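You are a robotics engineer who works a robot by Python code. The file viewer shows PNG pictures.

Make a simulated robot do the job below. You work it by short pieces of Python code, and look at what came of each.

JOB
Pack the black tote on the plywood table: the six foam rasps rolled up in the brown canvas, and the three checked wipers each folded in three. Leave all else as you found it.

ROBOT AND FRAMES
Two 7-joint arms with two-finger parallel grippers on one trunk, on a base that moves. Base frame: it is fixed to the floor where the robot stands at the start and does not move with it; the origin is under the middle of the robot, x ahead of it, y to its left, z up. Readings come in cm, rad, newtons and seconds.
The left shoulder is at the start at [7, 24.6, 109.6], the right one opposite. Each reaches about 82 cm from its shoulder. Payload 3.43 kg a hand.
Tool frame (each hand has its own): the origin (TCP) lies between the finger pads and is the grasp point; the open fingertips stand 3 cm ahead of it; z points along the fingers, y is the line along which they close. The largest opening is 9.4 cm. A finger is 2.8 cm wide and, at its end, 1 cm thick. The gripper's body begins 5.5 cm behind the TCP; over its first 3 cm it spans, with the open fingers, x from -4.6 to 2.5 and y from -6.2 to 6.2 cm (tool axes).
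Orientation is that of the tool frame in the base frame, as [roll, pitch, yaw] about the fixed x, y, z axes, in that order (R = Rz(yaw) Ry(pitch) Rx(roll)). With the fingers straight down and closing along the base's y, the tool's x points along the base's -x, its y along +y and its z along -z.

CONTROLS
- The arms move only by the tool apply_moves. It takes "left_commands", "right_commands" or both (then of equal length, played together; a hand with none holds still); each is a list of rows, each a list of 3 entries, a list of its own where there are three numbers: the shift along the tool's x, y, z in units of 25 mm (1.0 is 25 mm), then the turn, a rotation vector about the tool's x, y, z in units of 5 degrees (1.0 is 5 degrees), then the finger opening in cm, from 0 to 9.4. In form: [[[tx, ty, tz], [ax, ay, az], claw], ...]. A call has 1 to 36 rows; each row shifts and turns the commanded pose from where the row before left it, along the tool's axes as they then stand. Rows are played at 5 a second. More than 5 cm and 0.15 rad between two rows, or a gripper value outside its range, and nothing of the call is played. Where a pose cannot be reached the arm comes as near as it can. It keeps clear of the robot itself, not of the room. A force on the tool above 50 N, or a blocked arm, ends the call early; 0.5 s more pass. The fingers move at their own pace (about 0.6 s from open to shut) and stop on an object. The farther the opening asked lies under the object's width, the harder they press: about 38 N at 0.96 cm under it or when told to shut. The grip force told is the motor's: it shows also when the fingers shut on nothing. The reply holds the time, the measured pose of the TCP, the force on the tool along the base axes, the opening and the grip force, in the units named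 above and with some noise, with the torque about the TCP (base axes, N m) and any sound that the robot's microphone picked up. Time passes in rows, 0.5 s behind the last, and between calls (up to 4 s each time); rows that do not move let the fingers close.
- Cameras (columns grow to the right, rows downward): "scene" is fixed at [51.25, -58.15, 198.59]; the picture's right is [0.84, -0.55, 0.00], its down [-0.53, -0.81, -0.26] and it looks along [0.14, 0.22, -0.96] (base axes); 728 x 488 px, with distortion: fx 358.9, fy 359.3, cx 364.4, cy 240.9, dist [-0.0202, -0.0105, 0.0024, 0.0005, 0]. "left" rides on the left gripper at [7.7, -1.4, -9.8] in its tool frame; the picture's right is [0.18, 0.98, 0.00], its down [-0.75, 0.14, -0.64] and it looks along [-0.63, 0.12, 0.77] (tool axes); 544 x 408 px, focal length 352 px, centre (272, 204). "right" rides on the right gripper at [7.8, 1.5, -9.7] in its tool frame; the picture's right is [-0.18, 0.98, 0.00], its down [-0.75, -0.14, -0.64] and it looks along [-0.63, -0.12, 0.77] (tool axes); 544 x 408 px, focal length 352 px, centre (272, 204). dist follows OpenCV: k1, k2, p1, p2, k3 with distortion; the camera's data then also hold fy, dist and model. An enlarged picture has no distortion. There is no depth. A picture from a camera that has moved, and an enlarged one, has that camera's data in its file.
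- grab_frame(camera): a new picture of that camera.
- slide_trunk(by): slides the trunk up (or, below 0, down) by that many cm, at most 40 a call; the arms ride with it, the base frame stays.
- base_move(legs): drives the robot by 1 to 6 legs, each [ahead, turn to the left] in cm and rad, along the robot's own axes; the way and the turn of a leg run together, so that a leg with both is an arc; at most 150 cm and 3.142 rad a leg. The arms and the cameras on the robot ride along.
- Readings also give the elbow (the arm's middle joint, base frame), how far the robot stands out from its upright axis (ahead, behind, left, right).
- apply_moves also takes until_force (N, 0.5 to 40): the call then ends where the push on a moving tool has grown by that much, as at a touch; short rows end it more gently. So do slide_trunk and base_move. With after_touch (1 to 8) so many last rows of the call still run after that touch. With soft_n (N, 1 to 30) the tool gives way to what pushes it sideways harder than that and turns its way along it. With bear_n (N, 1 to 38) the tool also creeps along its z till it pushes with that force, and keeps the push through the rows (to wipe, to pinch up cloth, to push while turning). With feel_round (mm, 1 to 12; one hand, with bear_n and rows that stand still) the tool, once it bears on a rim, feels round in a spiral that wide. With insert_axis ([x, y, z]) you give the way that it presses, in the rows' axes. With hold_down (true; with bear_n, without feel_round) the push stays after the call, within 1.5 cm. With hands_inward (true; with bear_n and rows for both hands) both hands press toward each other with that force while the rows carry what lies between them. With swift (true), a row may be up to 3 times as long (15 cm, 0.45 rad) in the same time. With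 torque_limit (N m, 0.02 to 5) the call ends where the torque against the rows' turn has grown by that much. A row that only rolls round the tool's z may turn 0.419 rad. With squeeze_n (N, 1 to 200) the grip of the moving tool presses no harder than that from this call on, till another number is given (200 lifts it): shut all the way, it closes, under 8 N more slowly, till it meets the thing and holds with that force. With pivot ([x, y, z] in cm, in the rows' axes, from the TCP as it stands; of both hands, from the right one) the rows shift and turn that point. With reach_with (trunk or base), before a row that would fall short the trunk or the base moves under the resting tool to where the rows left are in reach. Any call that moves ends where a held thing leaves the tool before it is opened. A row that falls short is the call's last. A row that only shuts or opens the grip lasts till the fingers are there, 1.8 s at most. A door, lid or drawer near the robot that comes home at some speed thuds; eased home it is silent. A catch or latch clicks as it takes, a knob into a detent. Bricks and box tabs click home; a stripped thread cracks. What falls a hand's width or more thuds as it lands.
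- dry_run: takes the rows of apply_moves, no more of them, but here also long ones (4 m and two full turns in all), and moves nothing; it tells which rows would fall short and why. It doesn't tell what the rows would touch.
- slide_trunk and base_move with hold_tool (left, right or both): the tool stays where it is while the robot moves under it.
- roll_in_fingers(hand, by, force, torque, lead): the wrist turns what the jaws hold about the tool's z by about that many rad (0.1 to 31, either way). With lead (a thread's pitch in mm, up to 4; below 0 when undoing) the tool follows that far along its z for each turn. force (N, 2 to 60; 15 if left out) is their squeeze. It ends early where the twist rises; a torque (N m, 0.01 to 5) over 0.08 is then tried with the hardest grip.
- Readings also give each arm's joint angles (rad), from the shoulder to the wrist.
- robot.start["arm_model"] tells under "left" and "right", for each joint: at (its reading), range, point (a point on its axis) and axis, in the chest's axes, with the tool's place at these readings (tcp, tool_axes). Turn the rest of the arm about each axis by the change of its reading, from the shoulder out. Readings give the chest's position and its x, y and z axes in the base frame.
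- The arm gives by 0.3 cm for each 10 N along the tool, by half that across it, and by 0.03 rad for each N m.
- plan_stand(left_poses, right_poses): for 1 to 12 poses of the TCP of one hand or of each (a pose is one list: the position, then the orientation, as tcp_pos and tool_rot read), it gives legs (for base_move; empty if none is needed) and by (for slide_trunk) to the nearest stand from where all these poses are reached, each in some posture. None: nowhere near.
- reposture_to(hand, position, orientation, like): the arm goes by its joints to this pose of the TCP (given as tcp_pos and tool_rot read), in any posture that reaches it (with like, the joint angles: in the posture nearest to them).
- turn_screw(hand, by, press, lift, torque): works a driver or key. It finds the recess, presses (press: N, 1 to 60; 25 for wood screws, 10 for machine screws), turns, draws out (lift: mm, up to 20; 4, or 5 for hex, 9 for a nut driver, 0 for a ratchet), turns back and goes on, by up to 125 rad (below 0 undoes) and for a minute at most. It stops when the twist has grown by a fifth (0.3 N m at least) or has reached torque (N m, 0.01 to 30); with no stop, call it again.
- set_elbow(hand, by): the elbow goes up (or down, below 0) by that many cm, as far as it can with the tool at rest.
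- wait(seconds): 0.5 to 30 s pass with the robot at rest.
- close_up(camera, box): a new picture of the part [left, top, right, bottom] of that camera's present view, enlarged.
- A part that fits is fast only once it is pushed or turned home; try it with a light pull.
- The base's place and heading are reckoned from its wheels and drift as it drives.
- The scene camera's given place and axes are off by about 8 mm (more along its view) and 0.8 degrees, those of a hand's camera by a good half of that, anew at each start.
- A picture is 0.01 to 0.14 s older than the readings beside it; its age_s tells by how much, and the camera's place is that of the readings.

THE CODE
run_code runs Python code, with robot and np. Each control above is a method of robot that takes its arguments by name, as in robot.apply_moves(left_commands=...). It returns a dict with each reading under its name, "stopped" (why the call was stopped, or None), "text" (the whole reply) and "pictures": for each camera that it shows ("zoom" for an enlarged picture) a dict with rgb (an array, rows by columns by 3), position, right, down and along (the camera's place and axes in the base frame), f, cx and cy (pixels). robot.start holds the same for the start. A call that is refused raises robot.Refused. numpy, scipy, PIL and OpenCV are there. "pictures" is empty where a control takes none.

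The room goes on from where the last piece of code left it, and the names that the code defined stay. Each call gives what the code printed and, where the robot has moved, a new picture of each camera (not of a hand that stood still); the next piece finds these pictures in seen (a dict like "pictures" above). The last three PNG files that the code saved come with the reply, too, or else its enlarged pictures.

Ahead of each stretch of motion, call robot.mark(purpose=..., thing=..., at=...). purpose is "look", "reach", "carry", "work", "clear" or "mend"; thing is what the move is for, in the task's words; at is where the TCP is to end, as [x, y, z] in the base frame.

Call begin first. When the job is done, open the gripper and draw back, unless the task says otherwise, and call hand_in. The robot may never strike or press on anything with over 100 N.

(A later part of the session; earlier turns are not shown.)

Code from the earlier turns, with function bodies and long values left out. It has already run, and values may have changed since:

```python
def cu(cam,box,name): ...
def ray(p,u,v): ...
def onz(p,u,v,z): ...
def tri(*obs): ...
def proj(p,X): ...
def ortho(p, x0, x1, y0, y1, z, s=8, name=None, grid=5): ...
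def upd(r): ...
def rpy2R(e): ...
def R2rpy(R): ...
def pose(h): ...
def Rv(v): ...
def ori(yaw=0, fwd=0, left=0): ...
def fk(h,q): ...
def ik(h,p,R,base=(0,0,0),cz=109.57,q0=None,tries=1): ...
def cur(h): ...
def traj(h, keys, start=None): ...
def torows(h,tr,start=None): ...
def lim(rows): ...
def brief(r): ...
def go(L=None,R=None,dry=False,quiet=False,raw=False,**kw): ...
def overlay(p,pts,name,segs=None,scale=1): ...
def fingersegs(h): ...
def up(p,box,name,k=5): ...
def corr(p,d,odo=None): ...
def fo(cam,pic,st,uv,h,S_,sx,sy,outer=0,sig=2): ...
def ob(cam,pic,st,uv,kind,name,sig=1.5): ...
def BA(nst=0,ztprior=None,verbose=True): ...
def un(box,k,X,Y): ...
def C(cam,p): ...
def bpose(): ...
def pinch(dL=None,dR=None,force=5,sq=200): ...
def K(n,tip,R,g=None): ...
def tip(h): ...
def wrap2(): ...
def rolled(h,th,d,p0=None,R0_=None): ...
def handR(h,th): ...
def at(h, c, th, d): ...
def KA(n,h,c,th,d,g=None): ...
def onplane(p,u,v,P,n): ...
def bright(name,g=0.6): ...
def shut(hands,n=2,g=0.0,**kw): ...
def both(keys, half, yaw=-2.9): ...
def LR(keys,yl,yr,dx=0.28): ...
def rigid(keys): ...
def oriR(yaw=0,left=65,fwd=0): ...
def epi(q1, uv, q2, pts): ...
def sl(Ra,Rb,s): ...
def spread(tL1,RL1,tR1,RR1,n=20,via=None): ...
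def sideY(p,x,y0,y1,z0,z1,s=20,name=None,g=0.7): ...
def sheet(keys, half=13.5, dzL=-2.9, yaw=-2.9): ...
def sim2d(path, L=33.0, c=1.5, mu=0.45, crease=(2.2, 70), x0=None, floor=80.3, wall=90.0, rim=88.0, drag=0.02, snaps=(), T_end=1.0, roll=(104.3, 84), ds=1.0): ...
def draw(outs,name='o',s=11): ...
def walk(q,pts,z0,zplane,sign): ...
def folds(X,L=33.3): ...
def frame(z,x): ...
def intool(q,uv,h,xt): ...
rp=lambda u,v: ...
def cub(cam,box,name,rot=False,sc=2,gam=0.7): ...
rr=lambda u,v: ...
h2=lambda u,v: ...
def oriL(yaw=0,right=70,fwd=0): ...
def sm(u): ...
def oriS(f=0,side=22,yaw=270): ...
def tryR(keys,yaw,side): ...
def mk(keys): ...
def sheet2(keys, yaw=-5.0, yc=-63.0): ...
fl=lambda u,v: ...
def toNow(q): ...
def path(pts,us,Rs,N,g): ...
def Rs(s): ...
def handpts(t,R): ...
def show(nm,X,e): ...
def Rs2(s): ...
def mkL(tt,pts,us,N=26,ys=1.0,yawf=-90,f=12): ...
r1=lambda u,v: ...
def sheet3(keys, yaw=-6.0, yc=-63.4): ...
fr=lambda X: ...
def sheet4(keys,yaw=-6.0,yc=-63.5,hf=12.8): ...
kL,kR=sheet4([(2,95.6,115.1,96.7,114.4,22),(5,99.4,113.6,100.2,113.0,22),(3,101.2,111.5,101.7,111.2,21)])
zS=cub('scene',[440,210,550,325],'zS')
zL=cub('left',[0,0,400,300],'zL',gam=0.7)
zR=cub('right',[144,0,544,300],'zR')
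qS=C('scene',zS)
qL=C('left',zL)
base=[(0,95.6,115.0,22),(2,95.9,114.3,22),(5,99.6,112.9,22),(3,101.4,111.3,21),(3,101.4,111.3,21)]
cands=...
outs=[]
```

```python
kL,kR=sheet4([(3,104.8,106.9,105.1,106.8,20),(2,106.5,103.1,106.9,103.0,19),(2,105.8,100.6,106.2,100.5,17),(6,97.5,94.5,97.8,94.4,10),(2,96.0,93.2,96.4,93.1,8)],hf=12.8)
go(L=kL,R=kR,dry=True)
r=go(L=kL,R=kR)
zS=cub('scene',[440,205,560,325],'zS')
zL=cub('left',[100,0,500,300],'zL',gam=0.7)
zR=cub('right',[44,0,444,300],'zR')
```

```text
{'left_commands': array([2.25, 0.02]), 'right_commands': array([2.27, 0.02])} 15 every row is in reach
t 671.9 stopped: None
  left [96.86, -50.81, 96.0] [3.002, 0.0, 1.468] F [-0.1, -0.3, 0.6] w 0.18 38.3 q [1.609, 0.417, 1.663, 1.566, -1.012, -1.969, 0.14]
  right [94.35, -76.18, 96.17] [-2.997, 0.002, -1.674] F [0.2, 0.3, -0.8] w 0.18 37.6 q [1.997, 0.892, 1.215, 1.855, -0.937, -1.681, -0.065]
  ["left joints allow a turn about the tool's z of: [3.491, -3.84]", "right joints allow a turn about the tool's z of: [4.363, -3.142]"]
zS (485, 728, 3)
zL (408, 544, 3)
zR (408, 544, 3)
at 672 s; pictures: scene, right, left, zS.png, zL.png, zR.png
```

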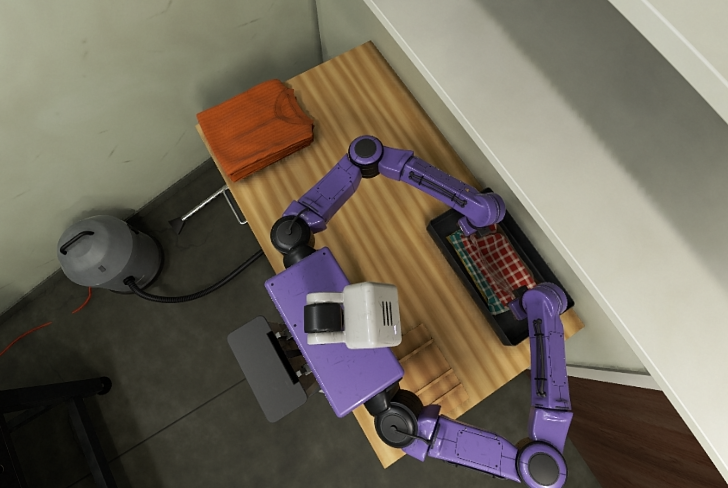

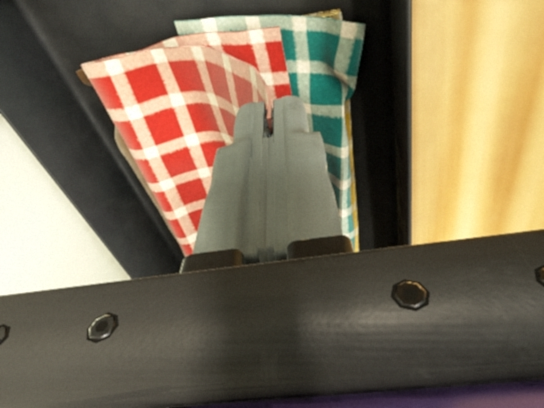

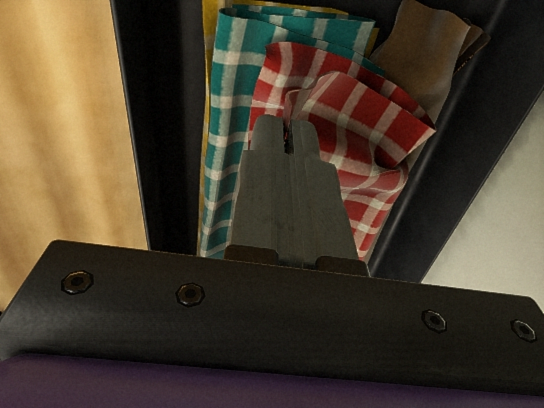

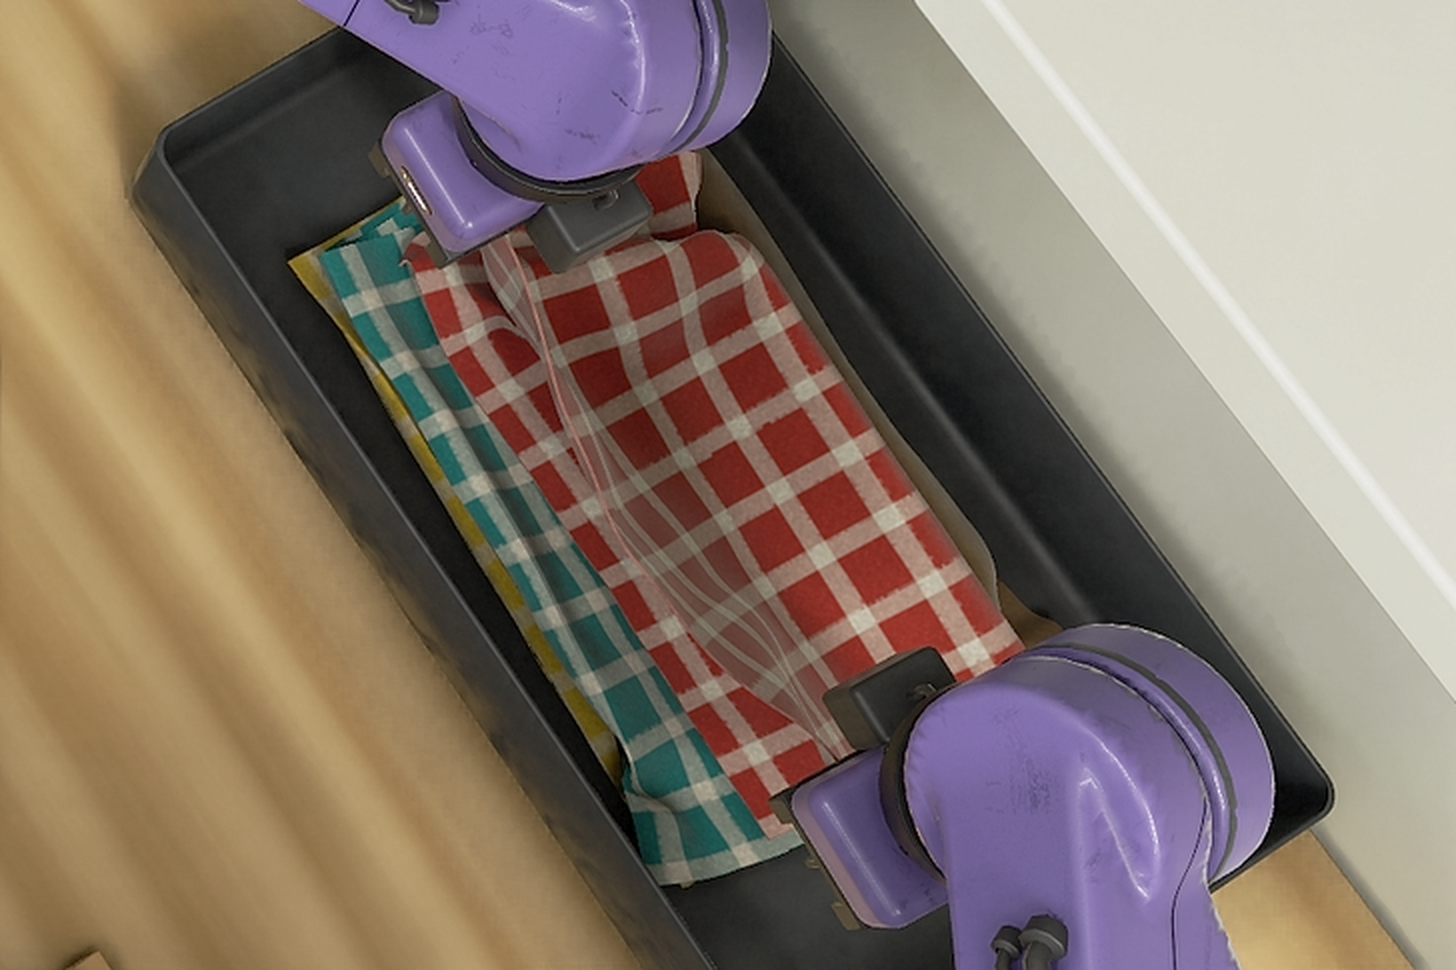

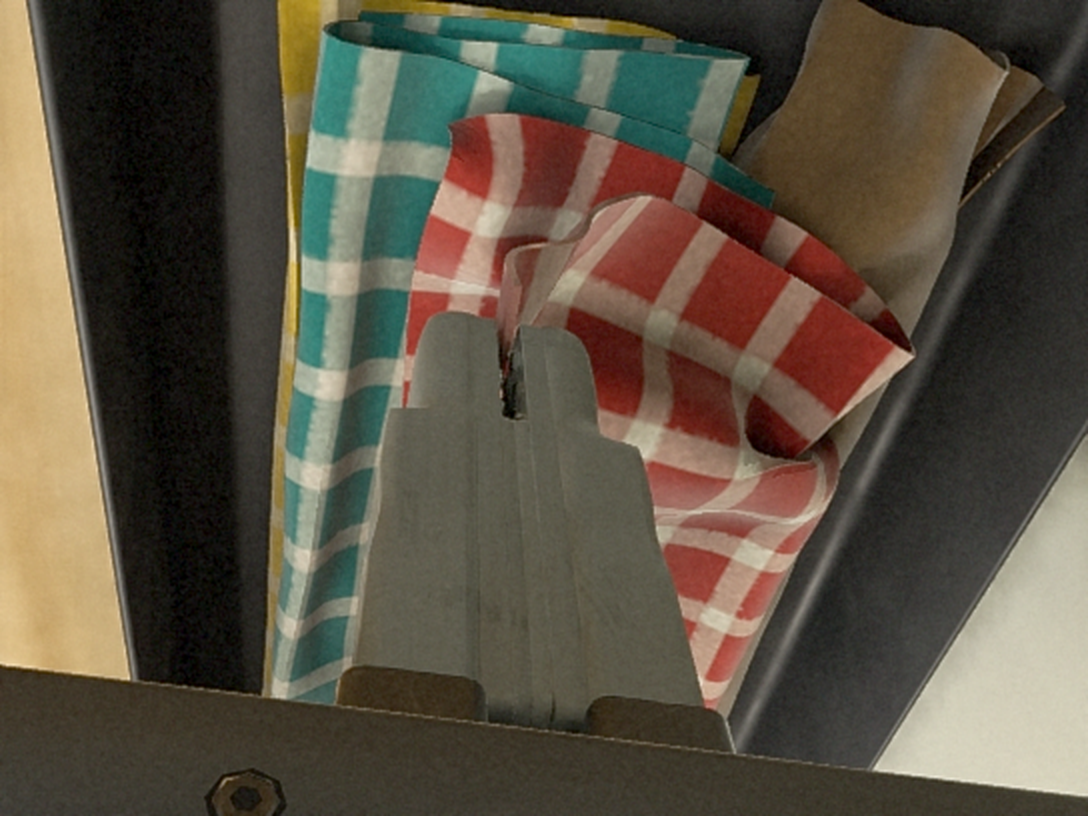

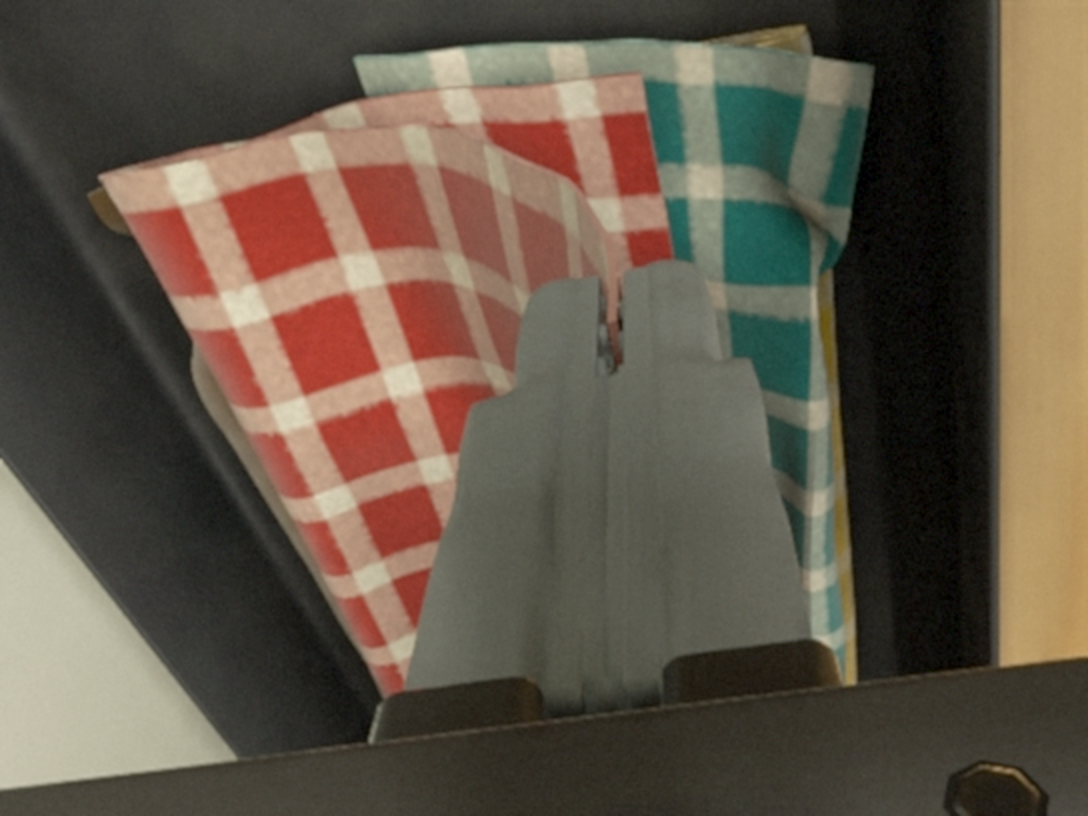

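```python
qS=C('scene',zS); qL=C('left',zL); qR=C('right',zR)
def F3(*o):
    X,e=tri(*o); return fr(X).tolist(),e
for nm,a,b in [('r2 s6',(972,655),(243,305)),('r3 s6',(930,587),(291,415)),('r4 s6',(888,520),(331,502)),('r3 s5',(860,622),(403,380)),('r4 s5',(822,555),(434,468)),('r5 s6',(848,455),(372,577))]:
    print(nm,F3((qS,*h2(*a)),(qR,*h2(*b))))
print('P',fr(onz(qR,*h2(640,73),82)),'fold R',[fr(onz(qR,*h2(100,175),z)) for z in(83,84,85)])
print('fold L',[fr(onz(qL,*h2(913,352),z)) for z in(83,84,85,86)])
for nm,a,b in [('l2',(687,283),(745,468)),('l3',(705,360),(740,550)),('l3b',(765,325),(765,555)),('l4',(800,390),(722,617)),('l4b',(738,425),(680,600))]:
    print(nm,F3((qS,*h2(*a)),(qL,*h2(*b))))
print([fr(onz(qS,*h2(*uv),84.5)).tolist() for uv in [(697,160),(745,240),(820,350),(900,470),(1020,635)]])
zL2=cub('left',[260,40,460,230],'zL2',gam=0.6)
```

```text
r2 s6 ([106.8, -12.3, 86.0], [0.08, 0.08])
r3 s6 ([106.9, -9.3, 86.1], [0.06, 0.06])
r4 s6 ([107.1, -6.4, 85.8], [0.04, 0.04])
r3 s5 ([104.2, -9.1, 84.8], [0.05, 0.05])
r4 s5 ([104.4, -6.2, 84.6], [0.09, 0.09])
r5 s6 ([107.1, -3.5, 85.7], [0.12, 0.12])
P [ 97.3 -13.9  82. ] fold R [array([111.1, -15.2,  83. ]), array([110.3, -15.4,  84. ]), array([109.5, -15.6,  85. ])]
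fold L [array([110.8,   8. ,  83. ]), array([109.9,   8.5,  84. ]), array([109.1,   9.1,  85. ]), array([108.3,   9.7,  86. ])]
l2 ([105.7, 5.5, 85.1], [0.09, 0.09])
l3 ([105.6, 2.8, 85.2], [1.05, 1.05])
l3b ([107.6, 2.4, 85.3], [0.1, 0.1])
l4 ([107.4, -0.5, 85.0], [0.07, 0.07])
l4b ([105.5, -0.2, 84.2], [0.73, 0.73])
[[109.3, 9.4, 84.5], [109.1, 5.6, 84.5], [109.3, 0.4, 84.5], [109.4, -5.3, 84.5], [109.8, -13.0, 84.5]]
zL2 (408, 544, 3)
at 672 s; pictures: zL2.png
```

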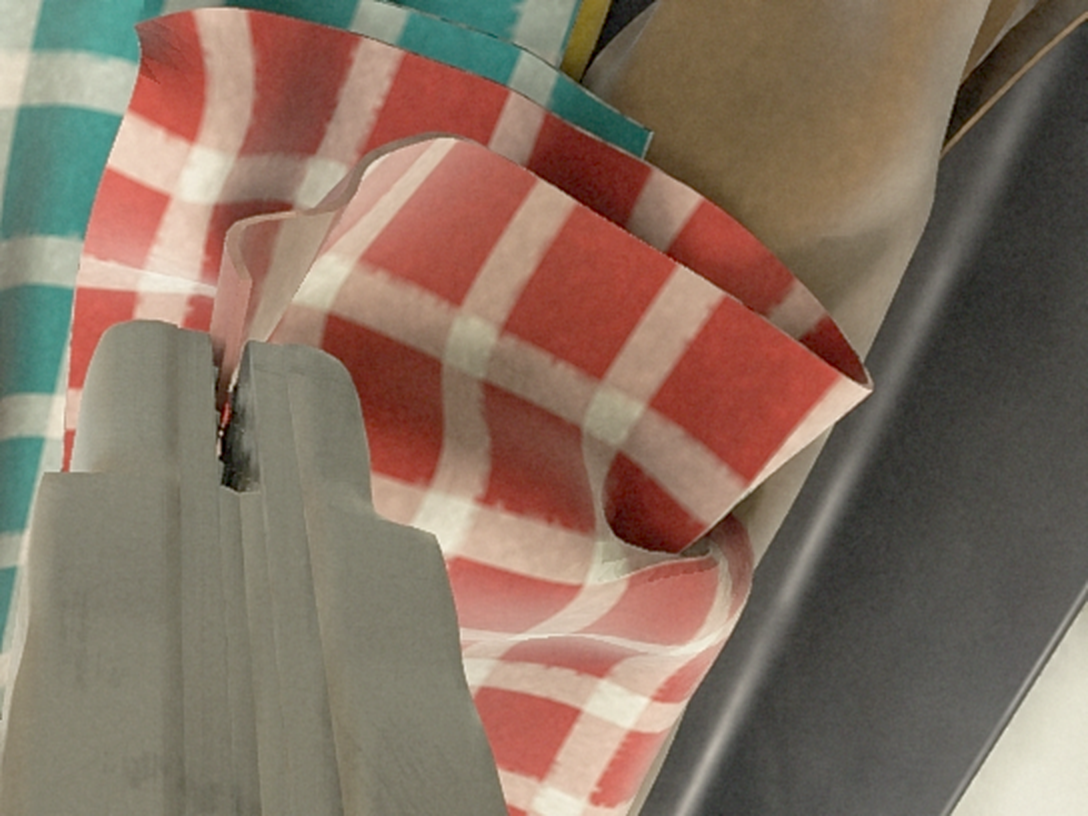

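```python
kL,kR=sheet4([(4,99.5,99.0,99.7,98.9,12),(4,104.0,105.0,104.2,104.9,17),(3,106.5,107.3,106.4,107.1,19)],hf=13.05)
robot.mark(purpose='mend',thing='red checked wiper, first fold too long',at=[106.8,-50.6,110.1])
r=go(L=kL,R=kR)
zS=cub('scene',[440,205,560,325],'zS')
zL=cub('left',[0,0,400,300],'zL',gam=0.7)
zR=cub('right',[144,0,544,300],'zR')
```

```text
t 675.1 stopped: None
  left [106.83, -50.56, 109.95] [2.808, -0.002, 1.466] F [0.0, -0.8, 0.5] w 0.18 37.9 q [1.791, 0.209, 1.791, 1.063, -1.056, -2.054, -0.124]
  right [103.83, -76.31, 110.06] [-2.808, 0.002, -1.672] F [-0.5, 0.5, -0.7] w 0.18 38.0 q [2.098, 0.67, 1.332, 1.414, -0.852, -1.808, -0.213]
  ["left joints allow a turn about the tool's z of: [2.967, -3.84]", "right joints allow a turn about the tool's z of: [4.189, -3.316]"]
zS (485, 728, 3)
zL (408, 544, 3)
zR (408, 544, 3)
at 676 s; pictures: scene, right, left, zS.png, zL.png, zR.png
```

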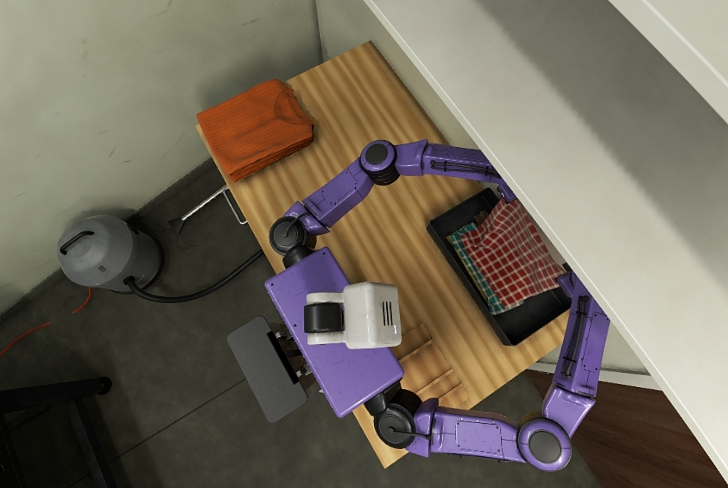

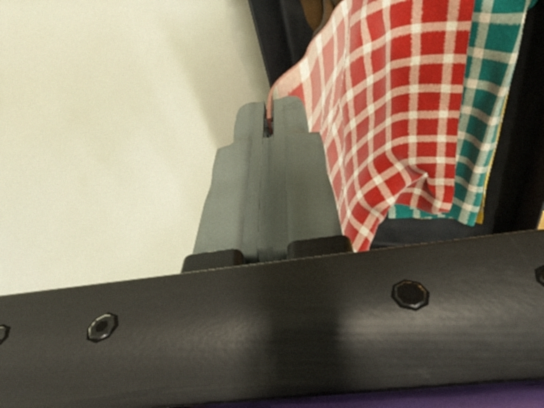

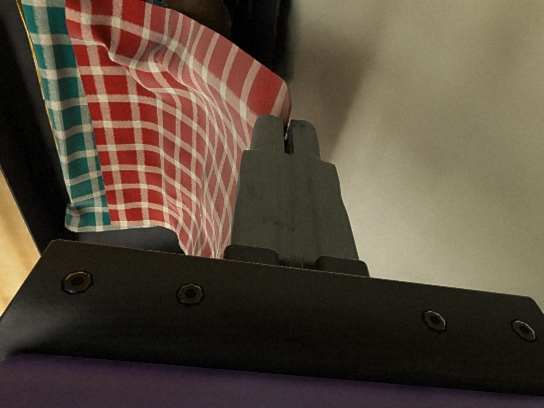

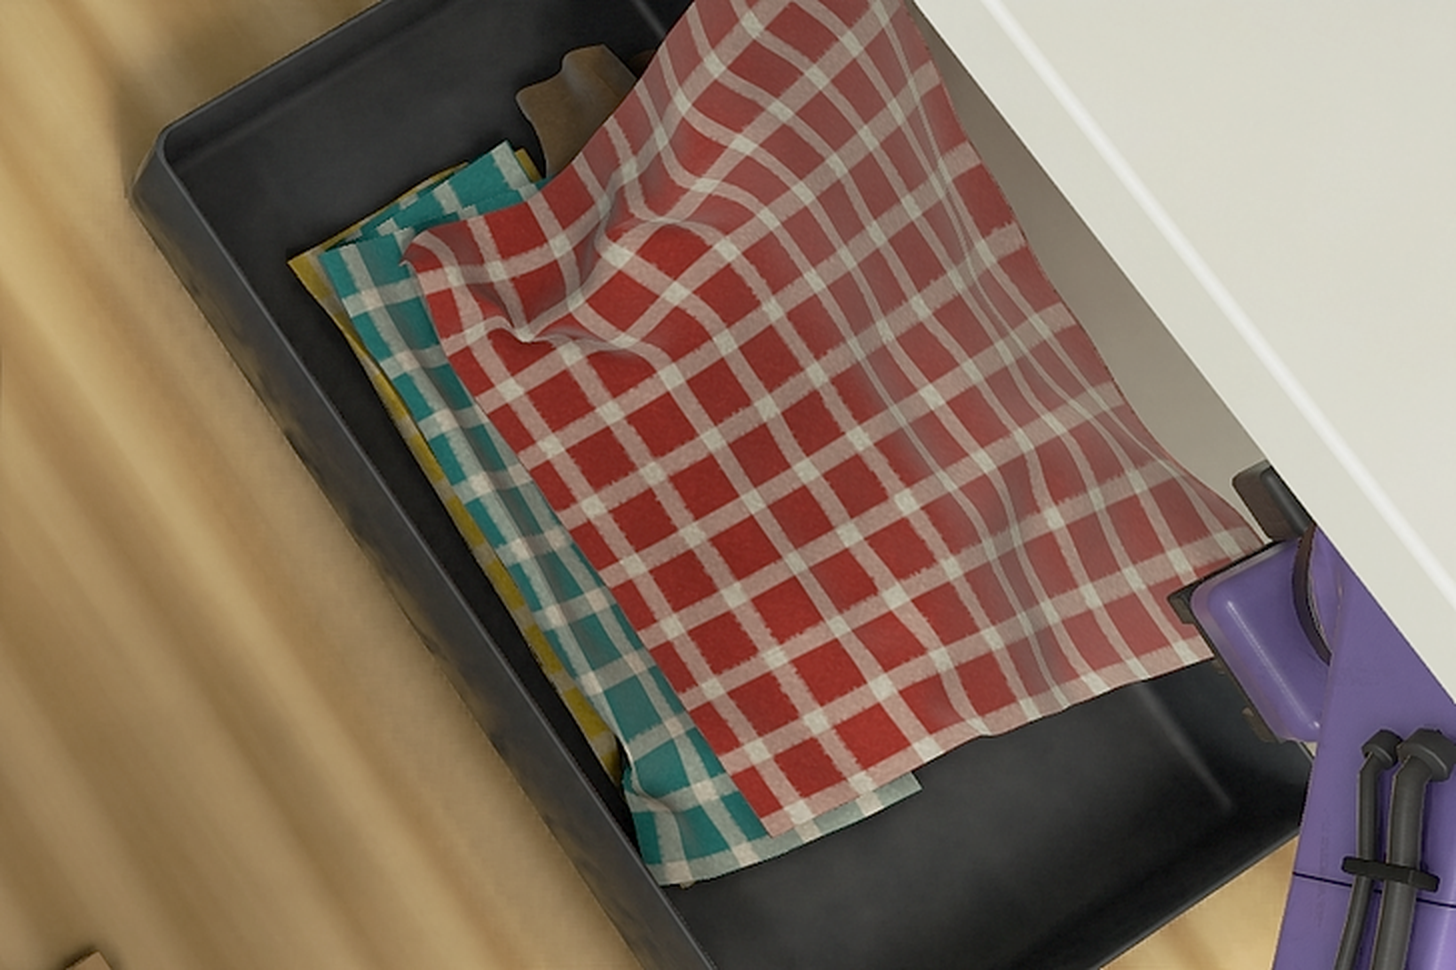

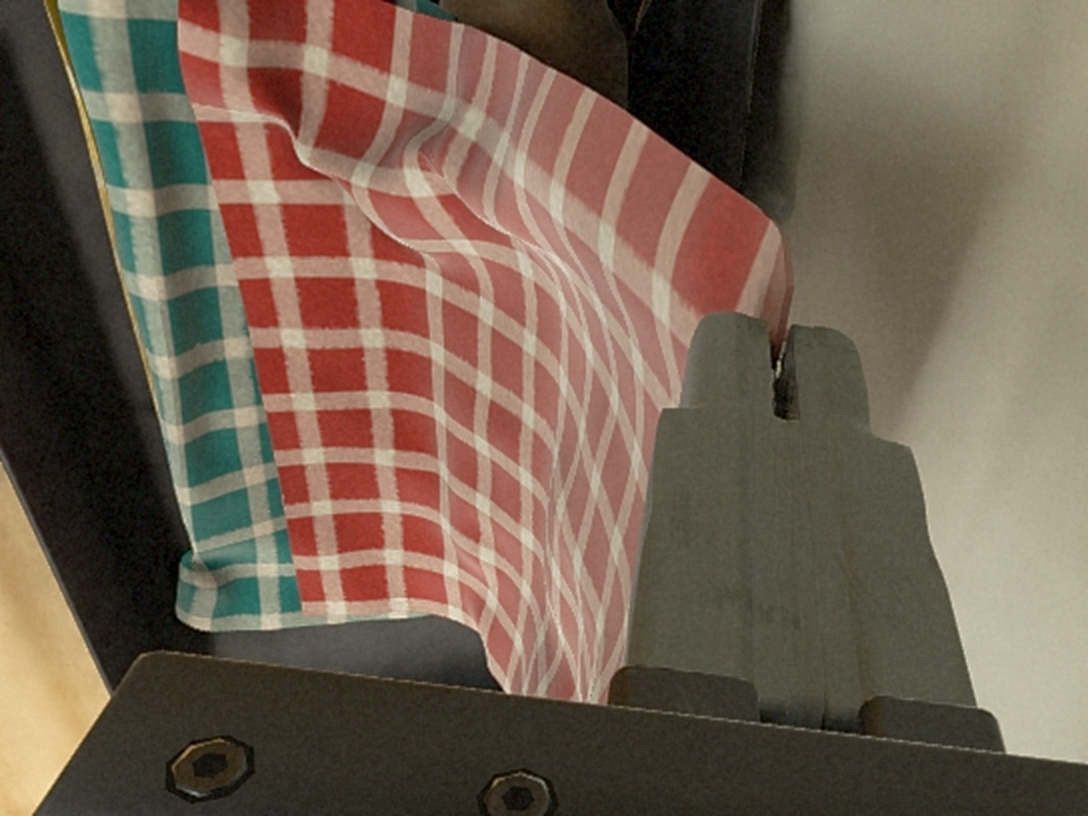

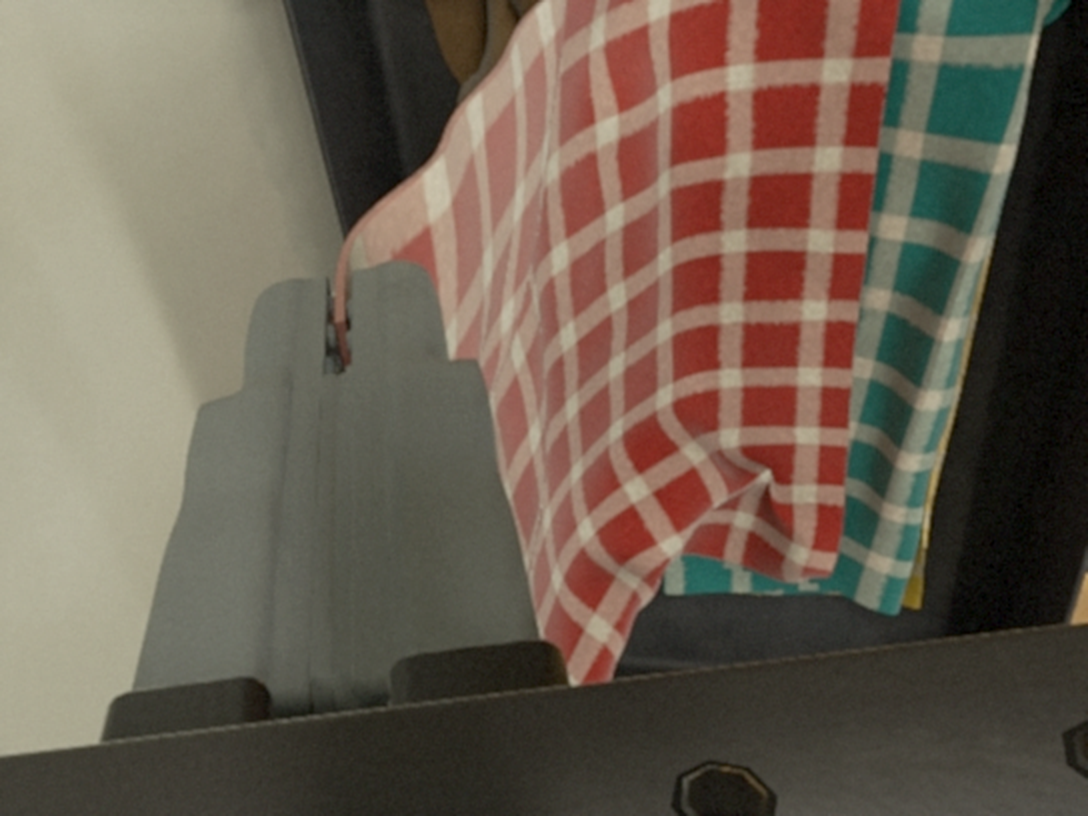

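```python
kL,kR=sheet4([(6,102.0,111.6,102.6,109.6,20)],hf=13.05,yc=-60.3)
robot.mark(purpose='mend',thing='red checked wiper, ridge in first layer',at=[102.3,-47.3,114.4])
r=go(L=kL,R=kR)
zS=cub('scene',[440,205,560,325],'zS')
zL=cub('left',[0,0,400,300],'zL',gam=0.7)
zR=cub('right',[144,0,544,300],'zR')
```

```text
t 677.6 stopped: None
  left [102.32, -47.39, 114.26] [2.796, -0.005, 1.468] F [0.3, -0.9, 0.1] w 0.18 38.2 q [1.876, 0.377, 1.794, 1.309, -0.89, -2.171, 0.033]
  right [100.0, -73.16, 112.55] [-2.796, 0.005, -1.672] F [0.2, 0.6, -1.0] w 0.18 37.9 q [2.18, 0.681, 1.346, 1.55, -0.787, -1.861, -0.065]
  ["left joints allow a turn about the tool's z of: [3.316, -4.014]", "right joints allow a turn about the tool's z of: [4.189, -3.491]"]
zS (485, 728, 3)
zL (408, 544, 3)
zR (408, 544, 3)
at 678 s; pictures: scene, right, left, zS.png, zL.png, zR.png
```

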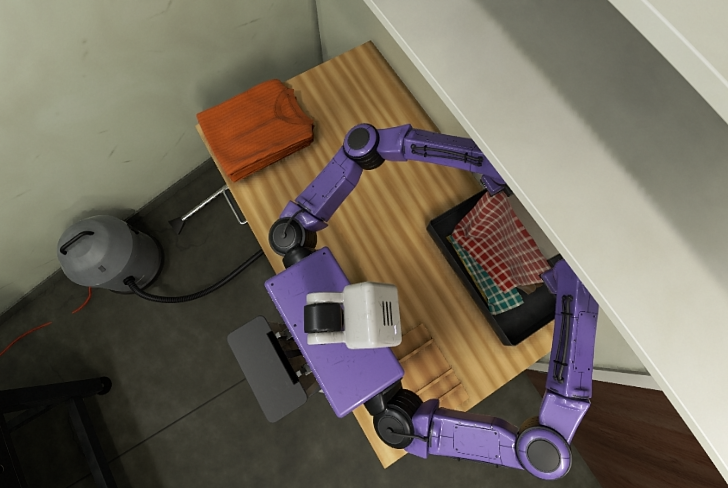

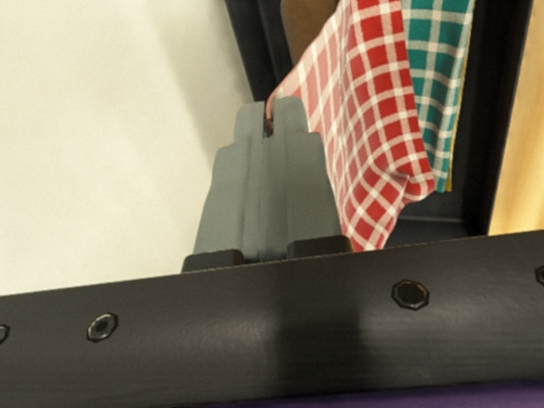

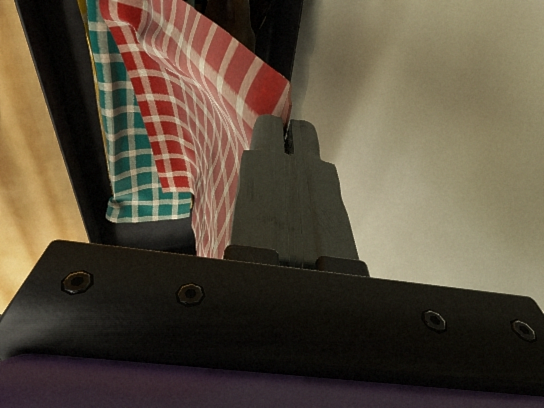

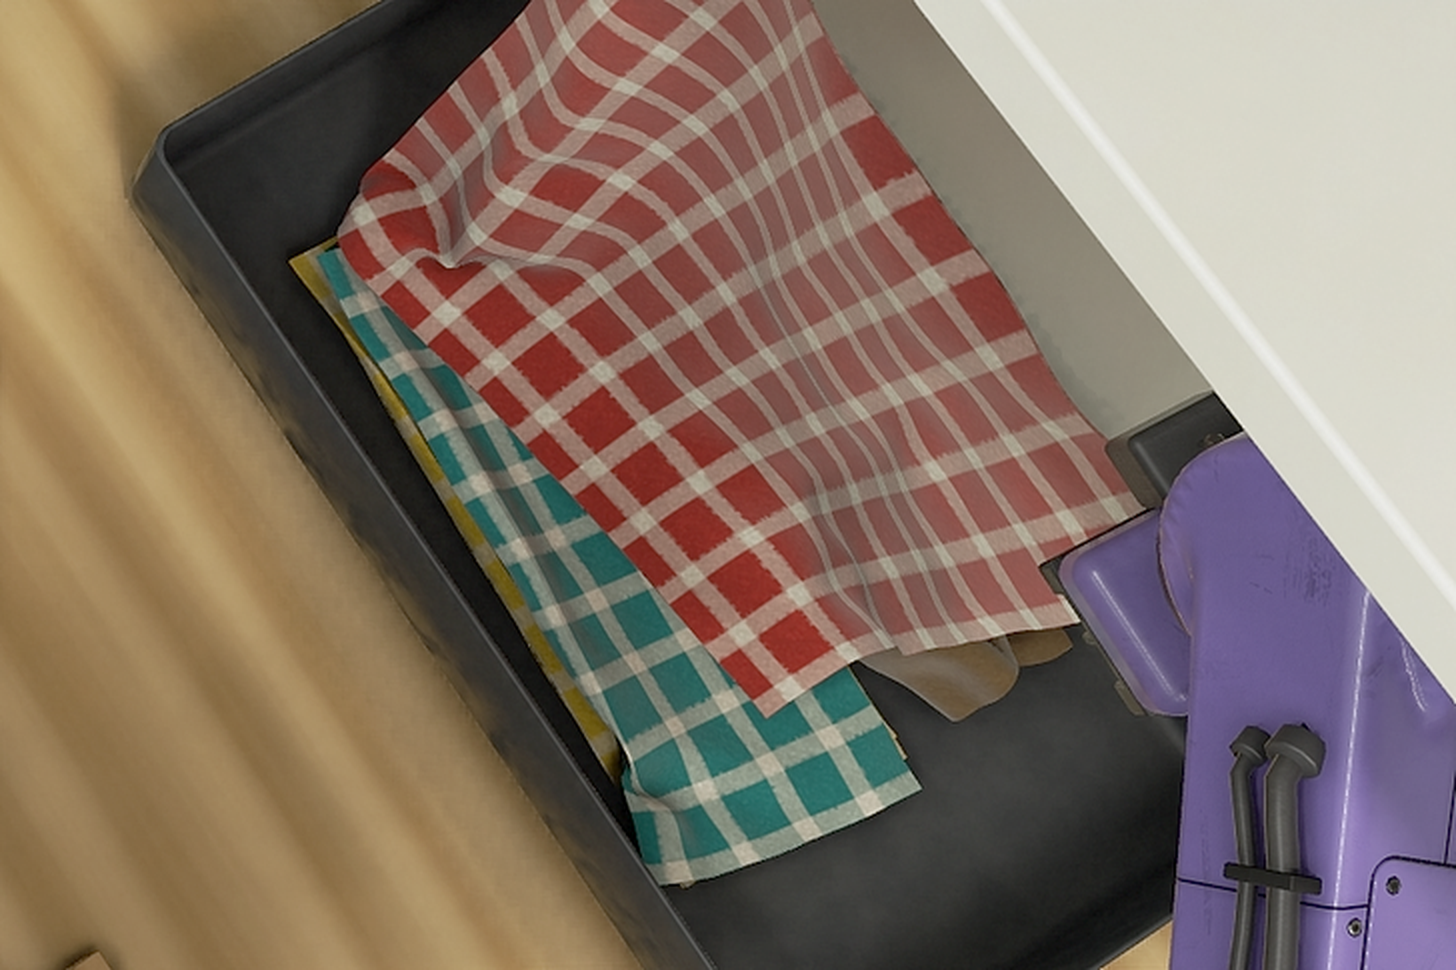

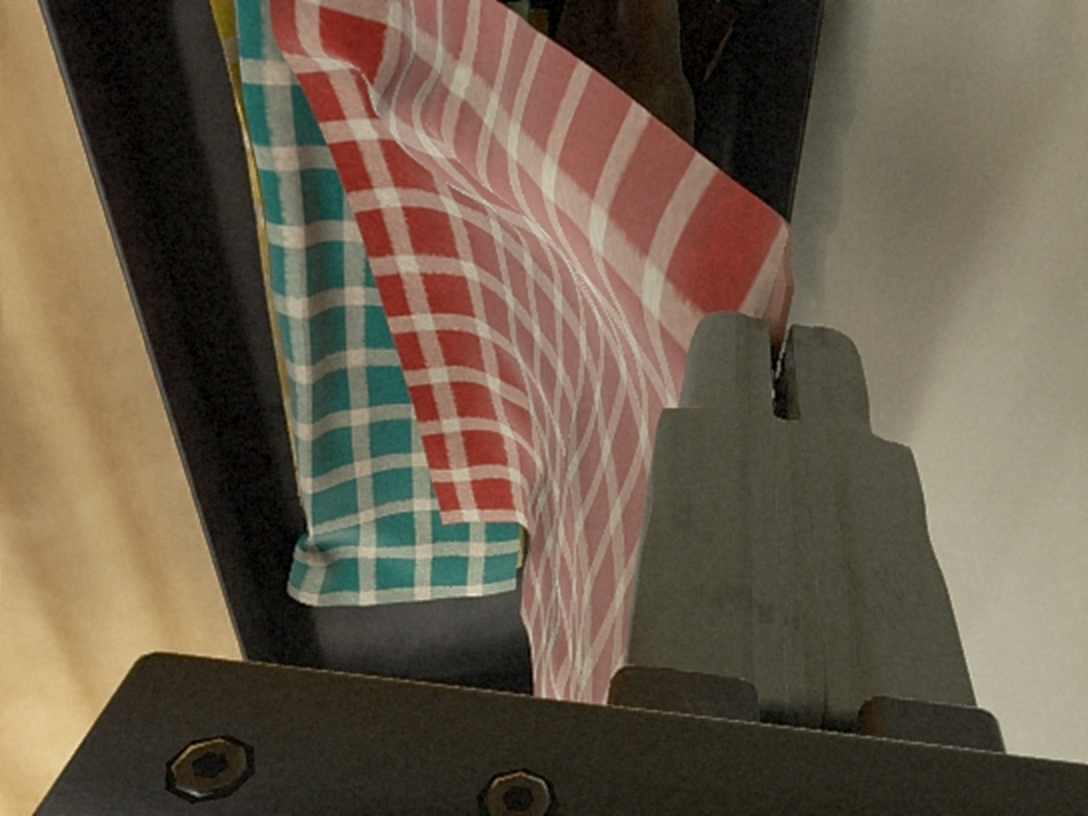

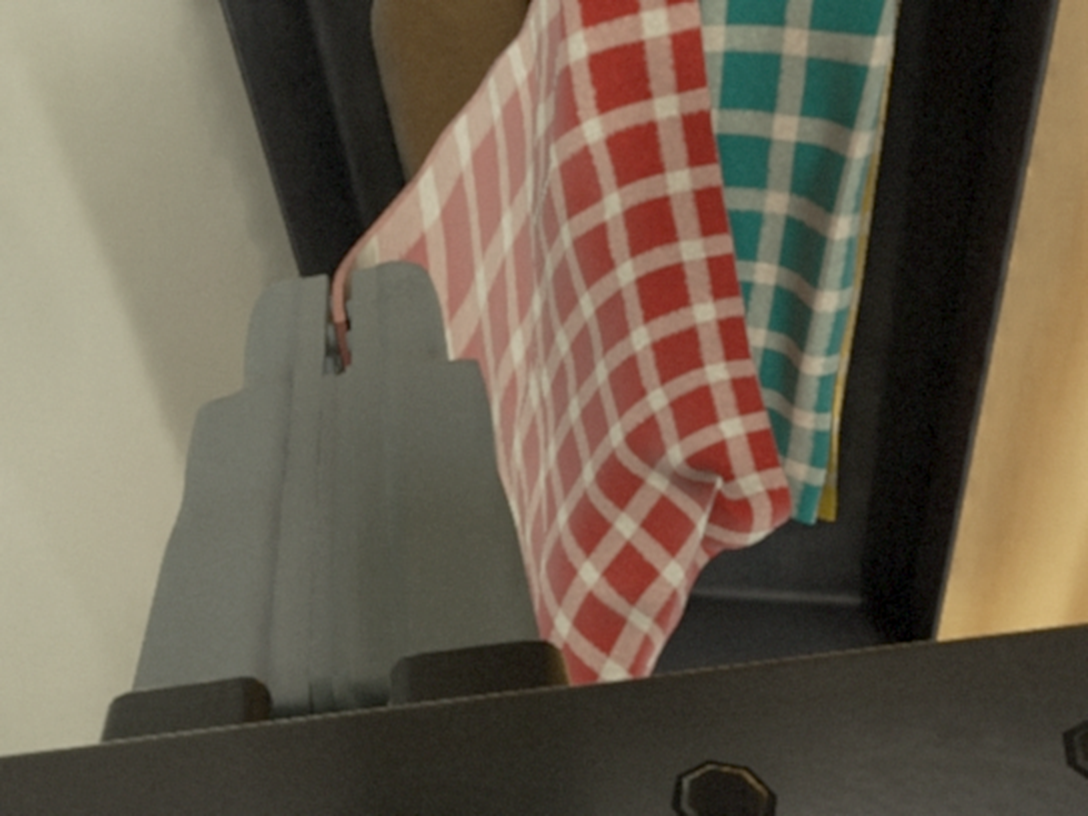

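```python
kL,kR=sheet4([(4,102.3,112.0,101.6,111.0,20)],hf=13.05,yc=-62.0)
k2=sheet4([(5,102.5,112.0,100.8,111.8,20)],hf=13.05,yc=-64.8); kL+=k2[0]; kR+=k2[1]
r=go(L=kL,R=kR)
zS=cub('scene',[440,205,560,325],'zS')
zL=cub('left',[0,0,400,300],'zL',gam=0.7)
zR=cub('right',[144,0,544,300],'zR')
```

```text
t 680.5 stopped: None
  left [102.79, -51.97, 114.67] [2.789, 0.0, 1.468] F [0.3, -0.4, 0.6] w 0.18 38.1 q [1.888, 0.23, 1.792, 1.175, -0.922, -2.154, 0.037]
  right [98.24, -77.53, 114.7] [-2.796, 0.005, -1.672] F [-0.1, 0.5, -0.7] w 0.18 38.2 q [2.25, 0.796, 1.328, 1.597, -0.731, -1.925, -0.103]
  ["left joints allow a turn about the tool's z of: [3.316, -3.84]", "right joints allow a turn about the tool's z of: [4.363, -3.491]"]
zS (485, 728, 3)
zL (408, 544, 3)
zR (408, 544, 3)
at 681 s; pictures: scene, right, left, zS.png, zL.png, zR.png
```

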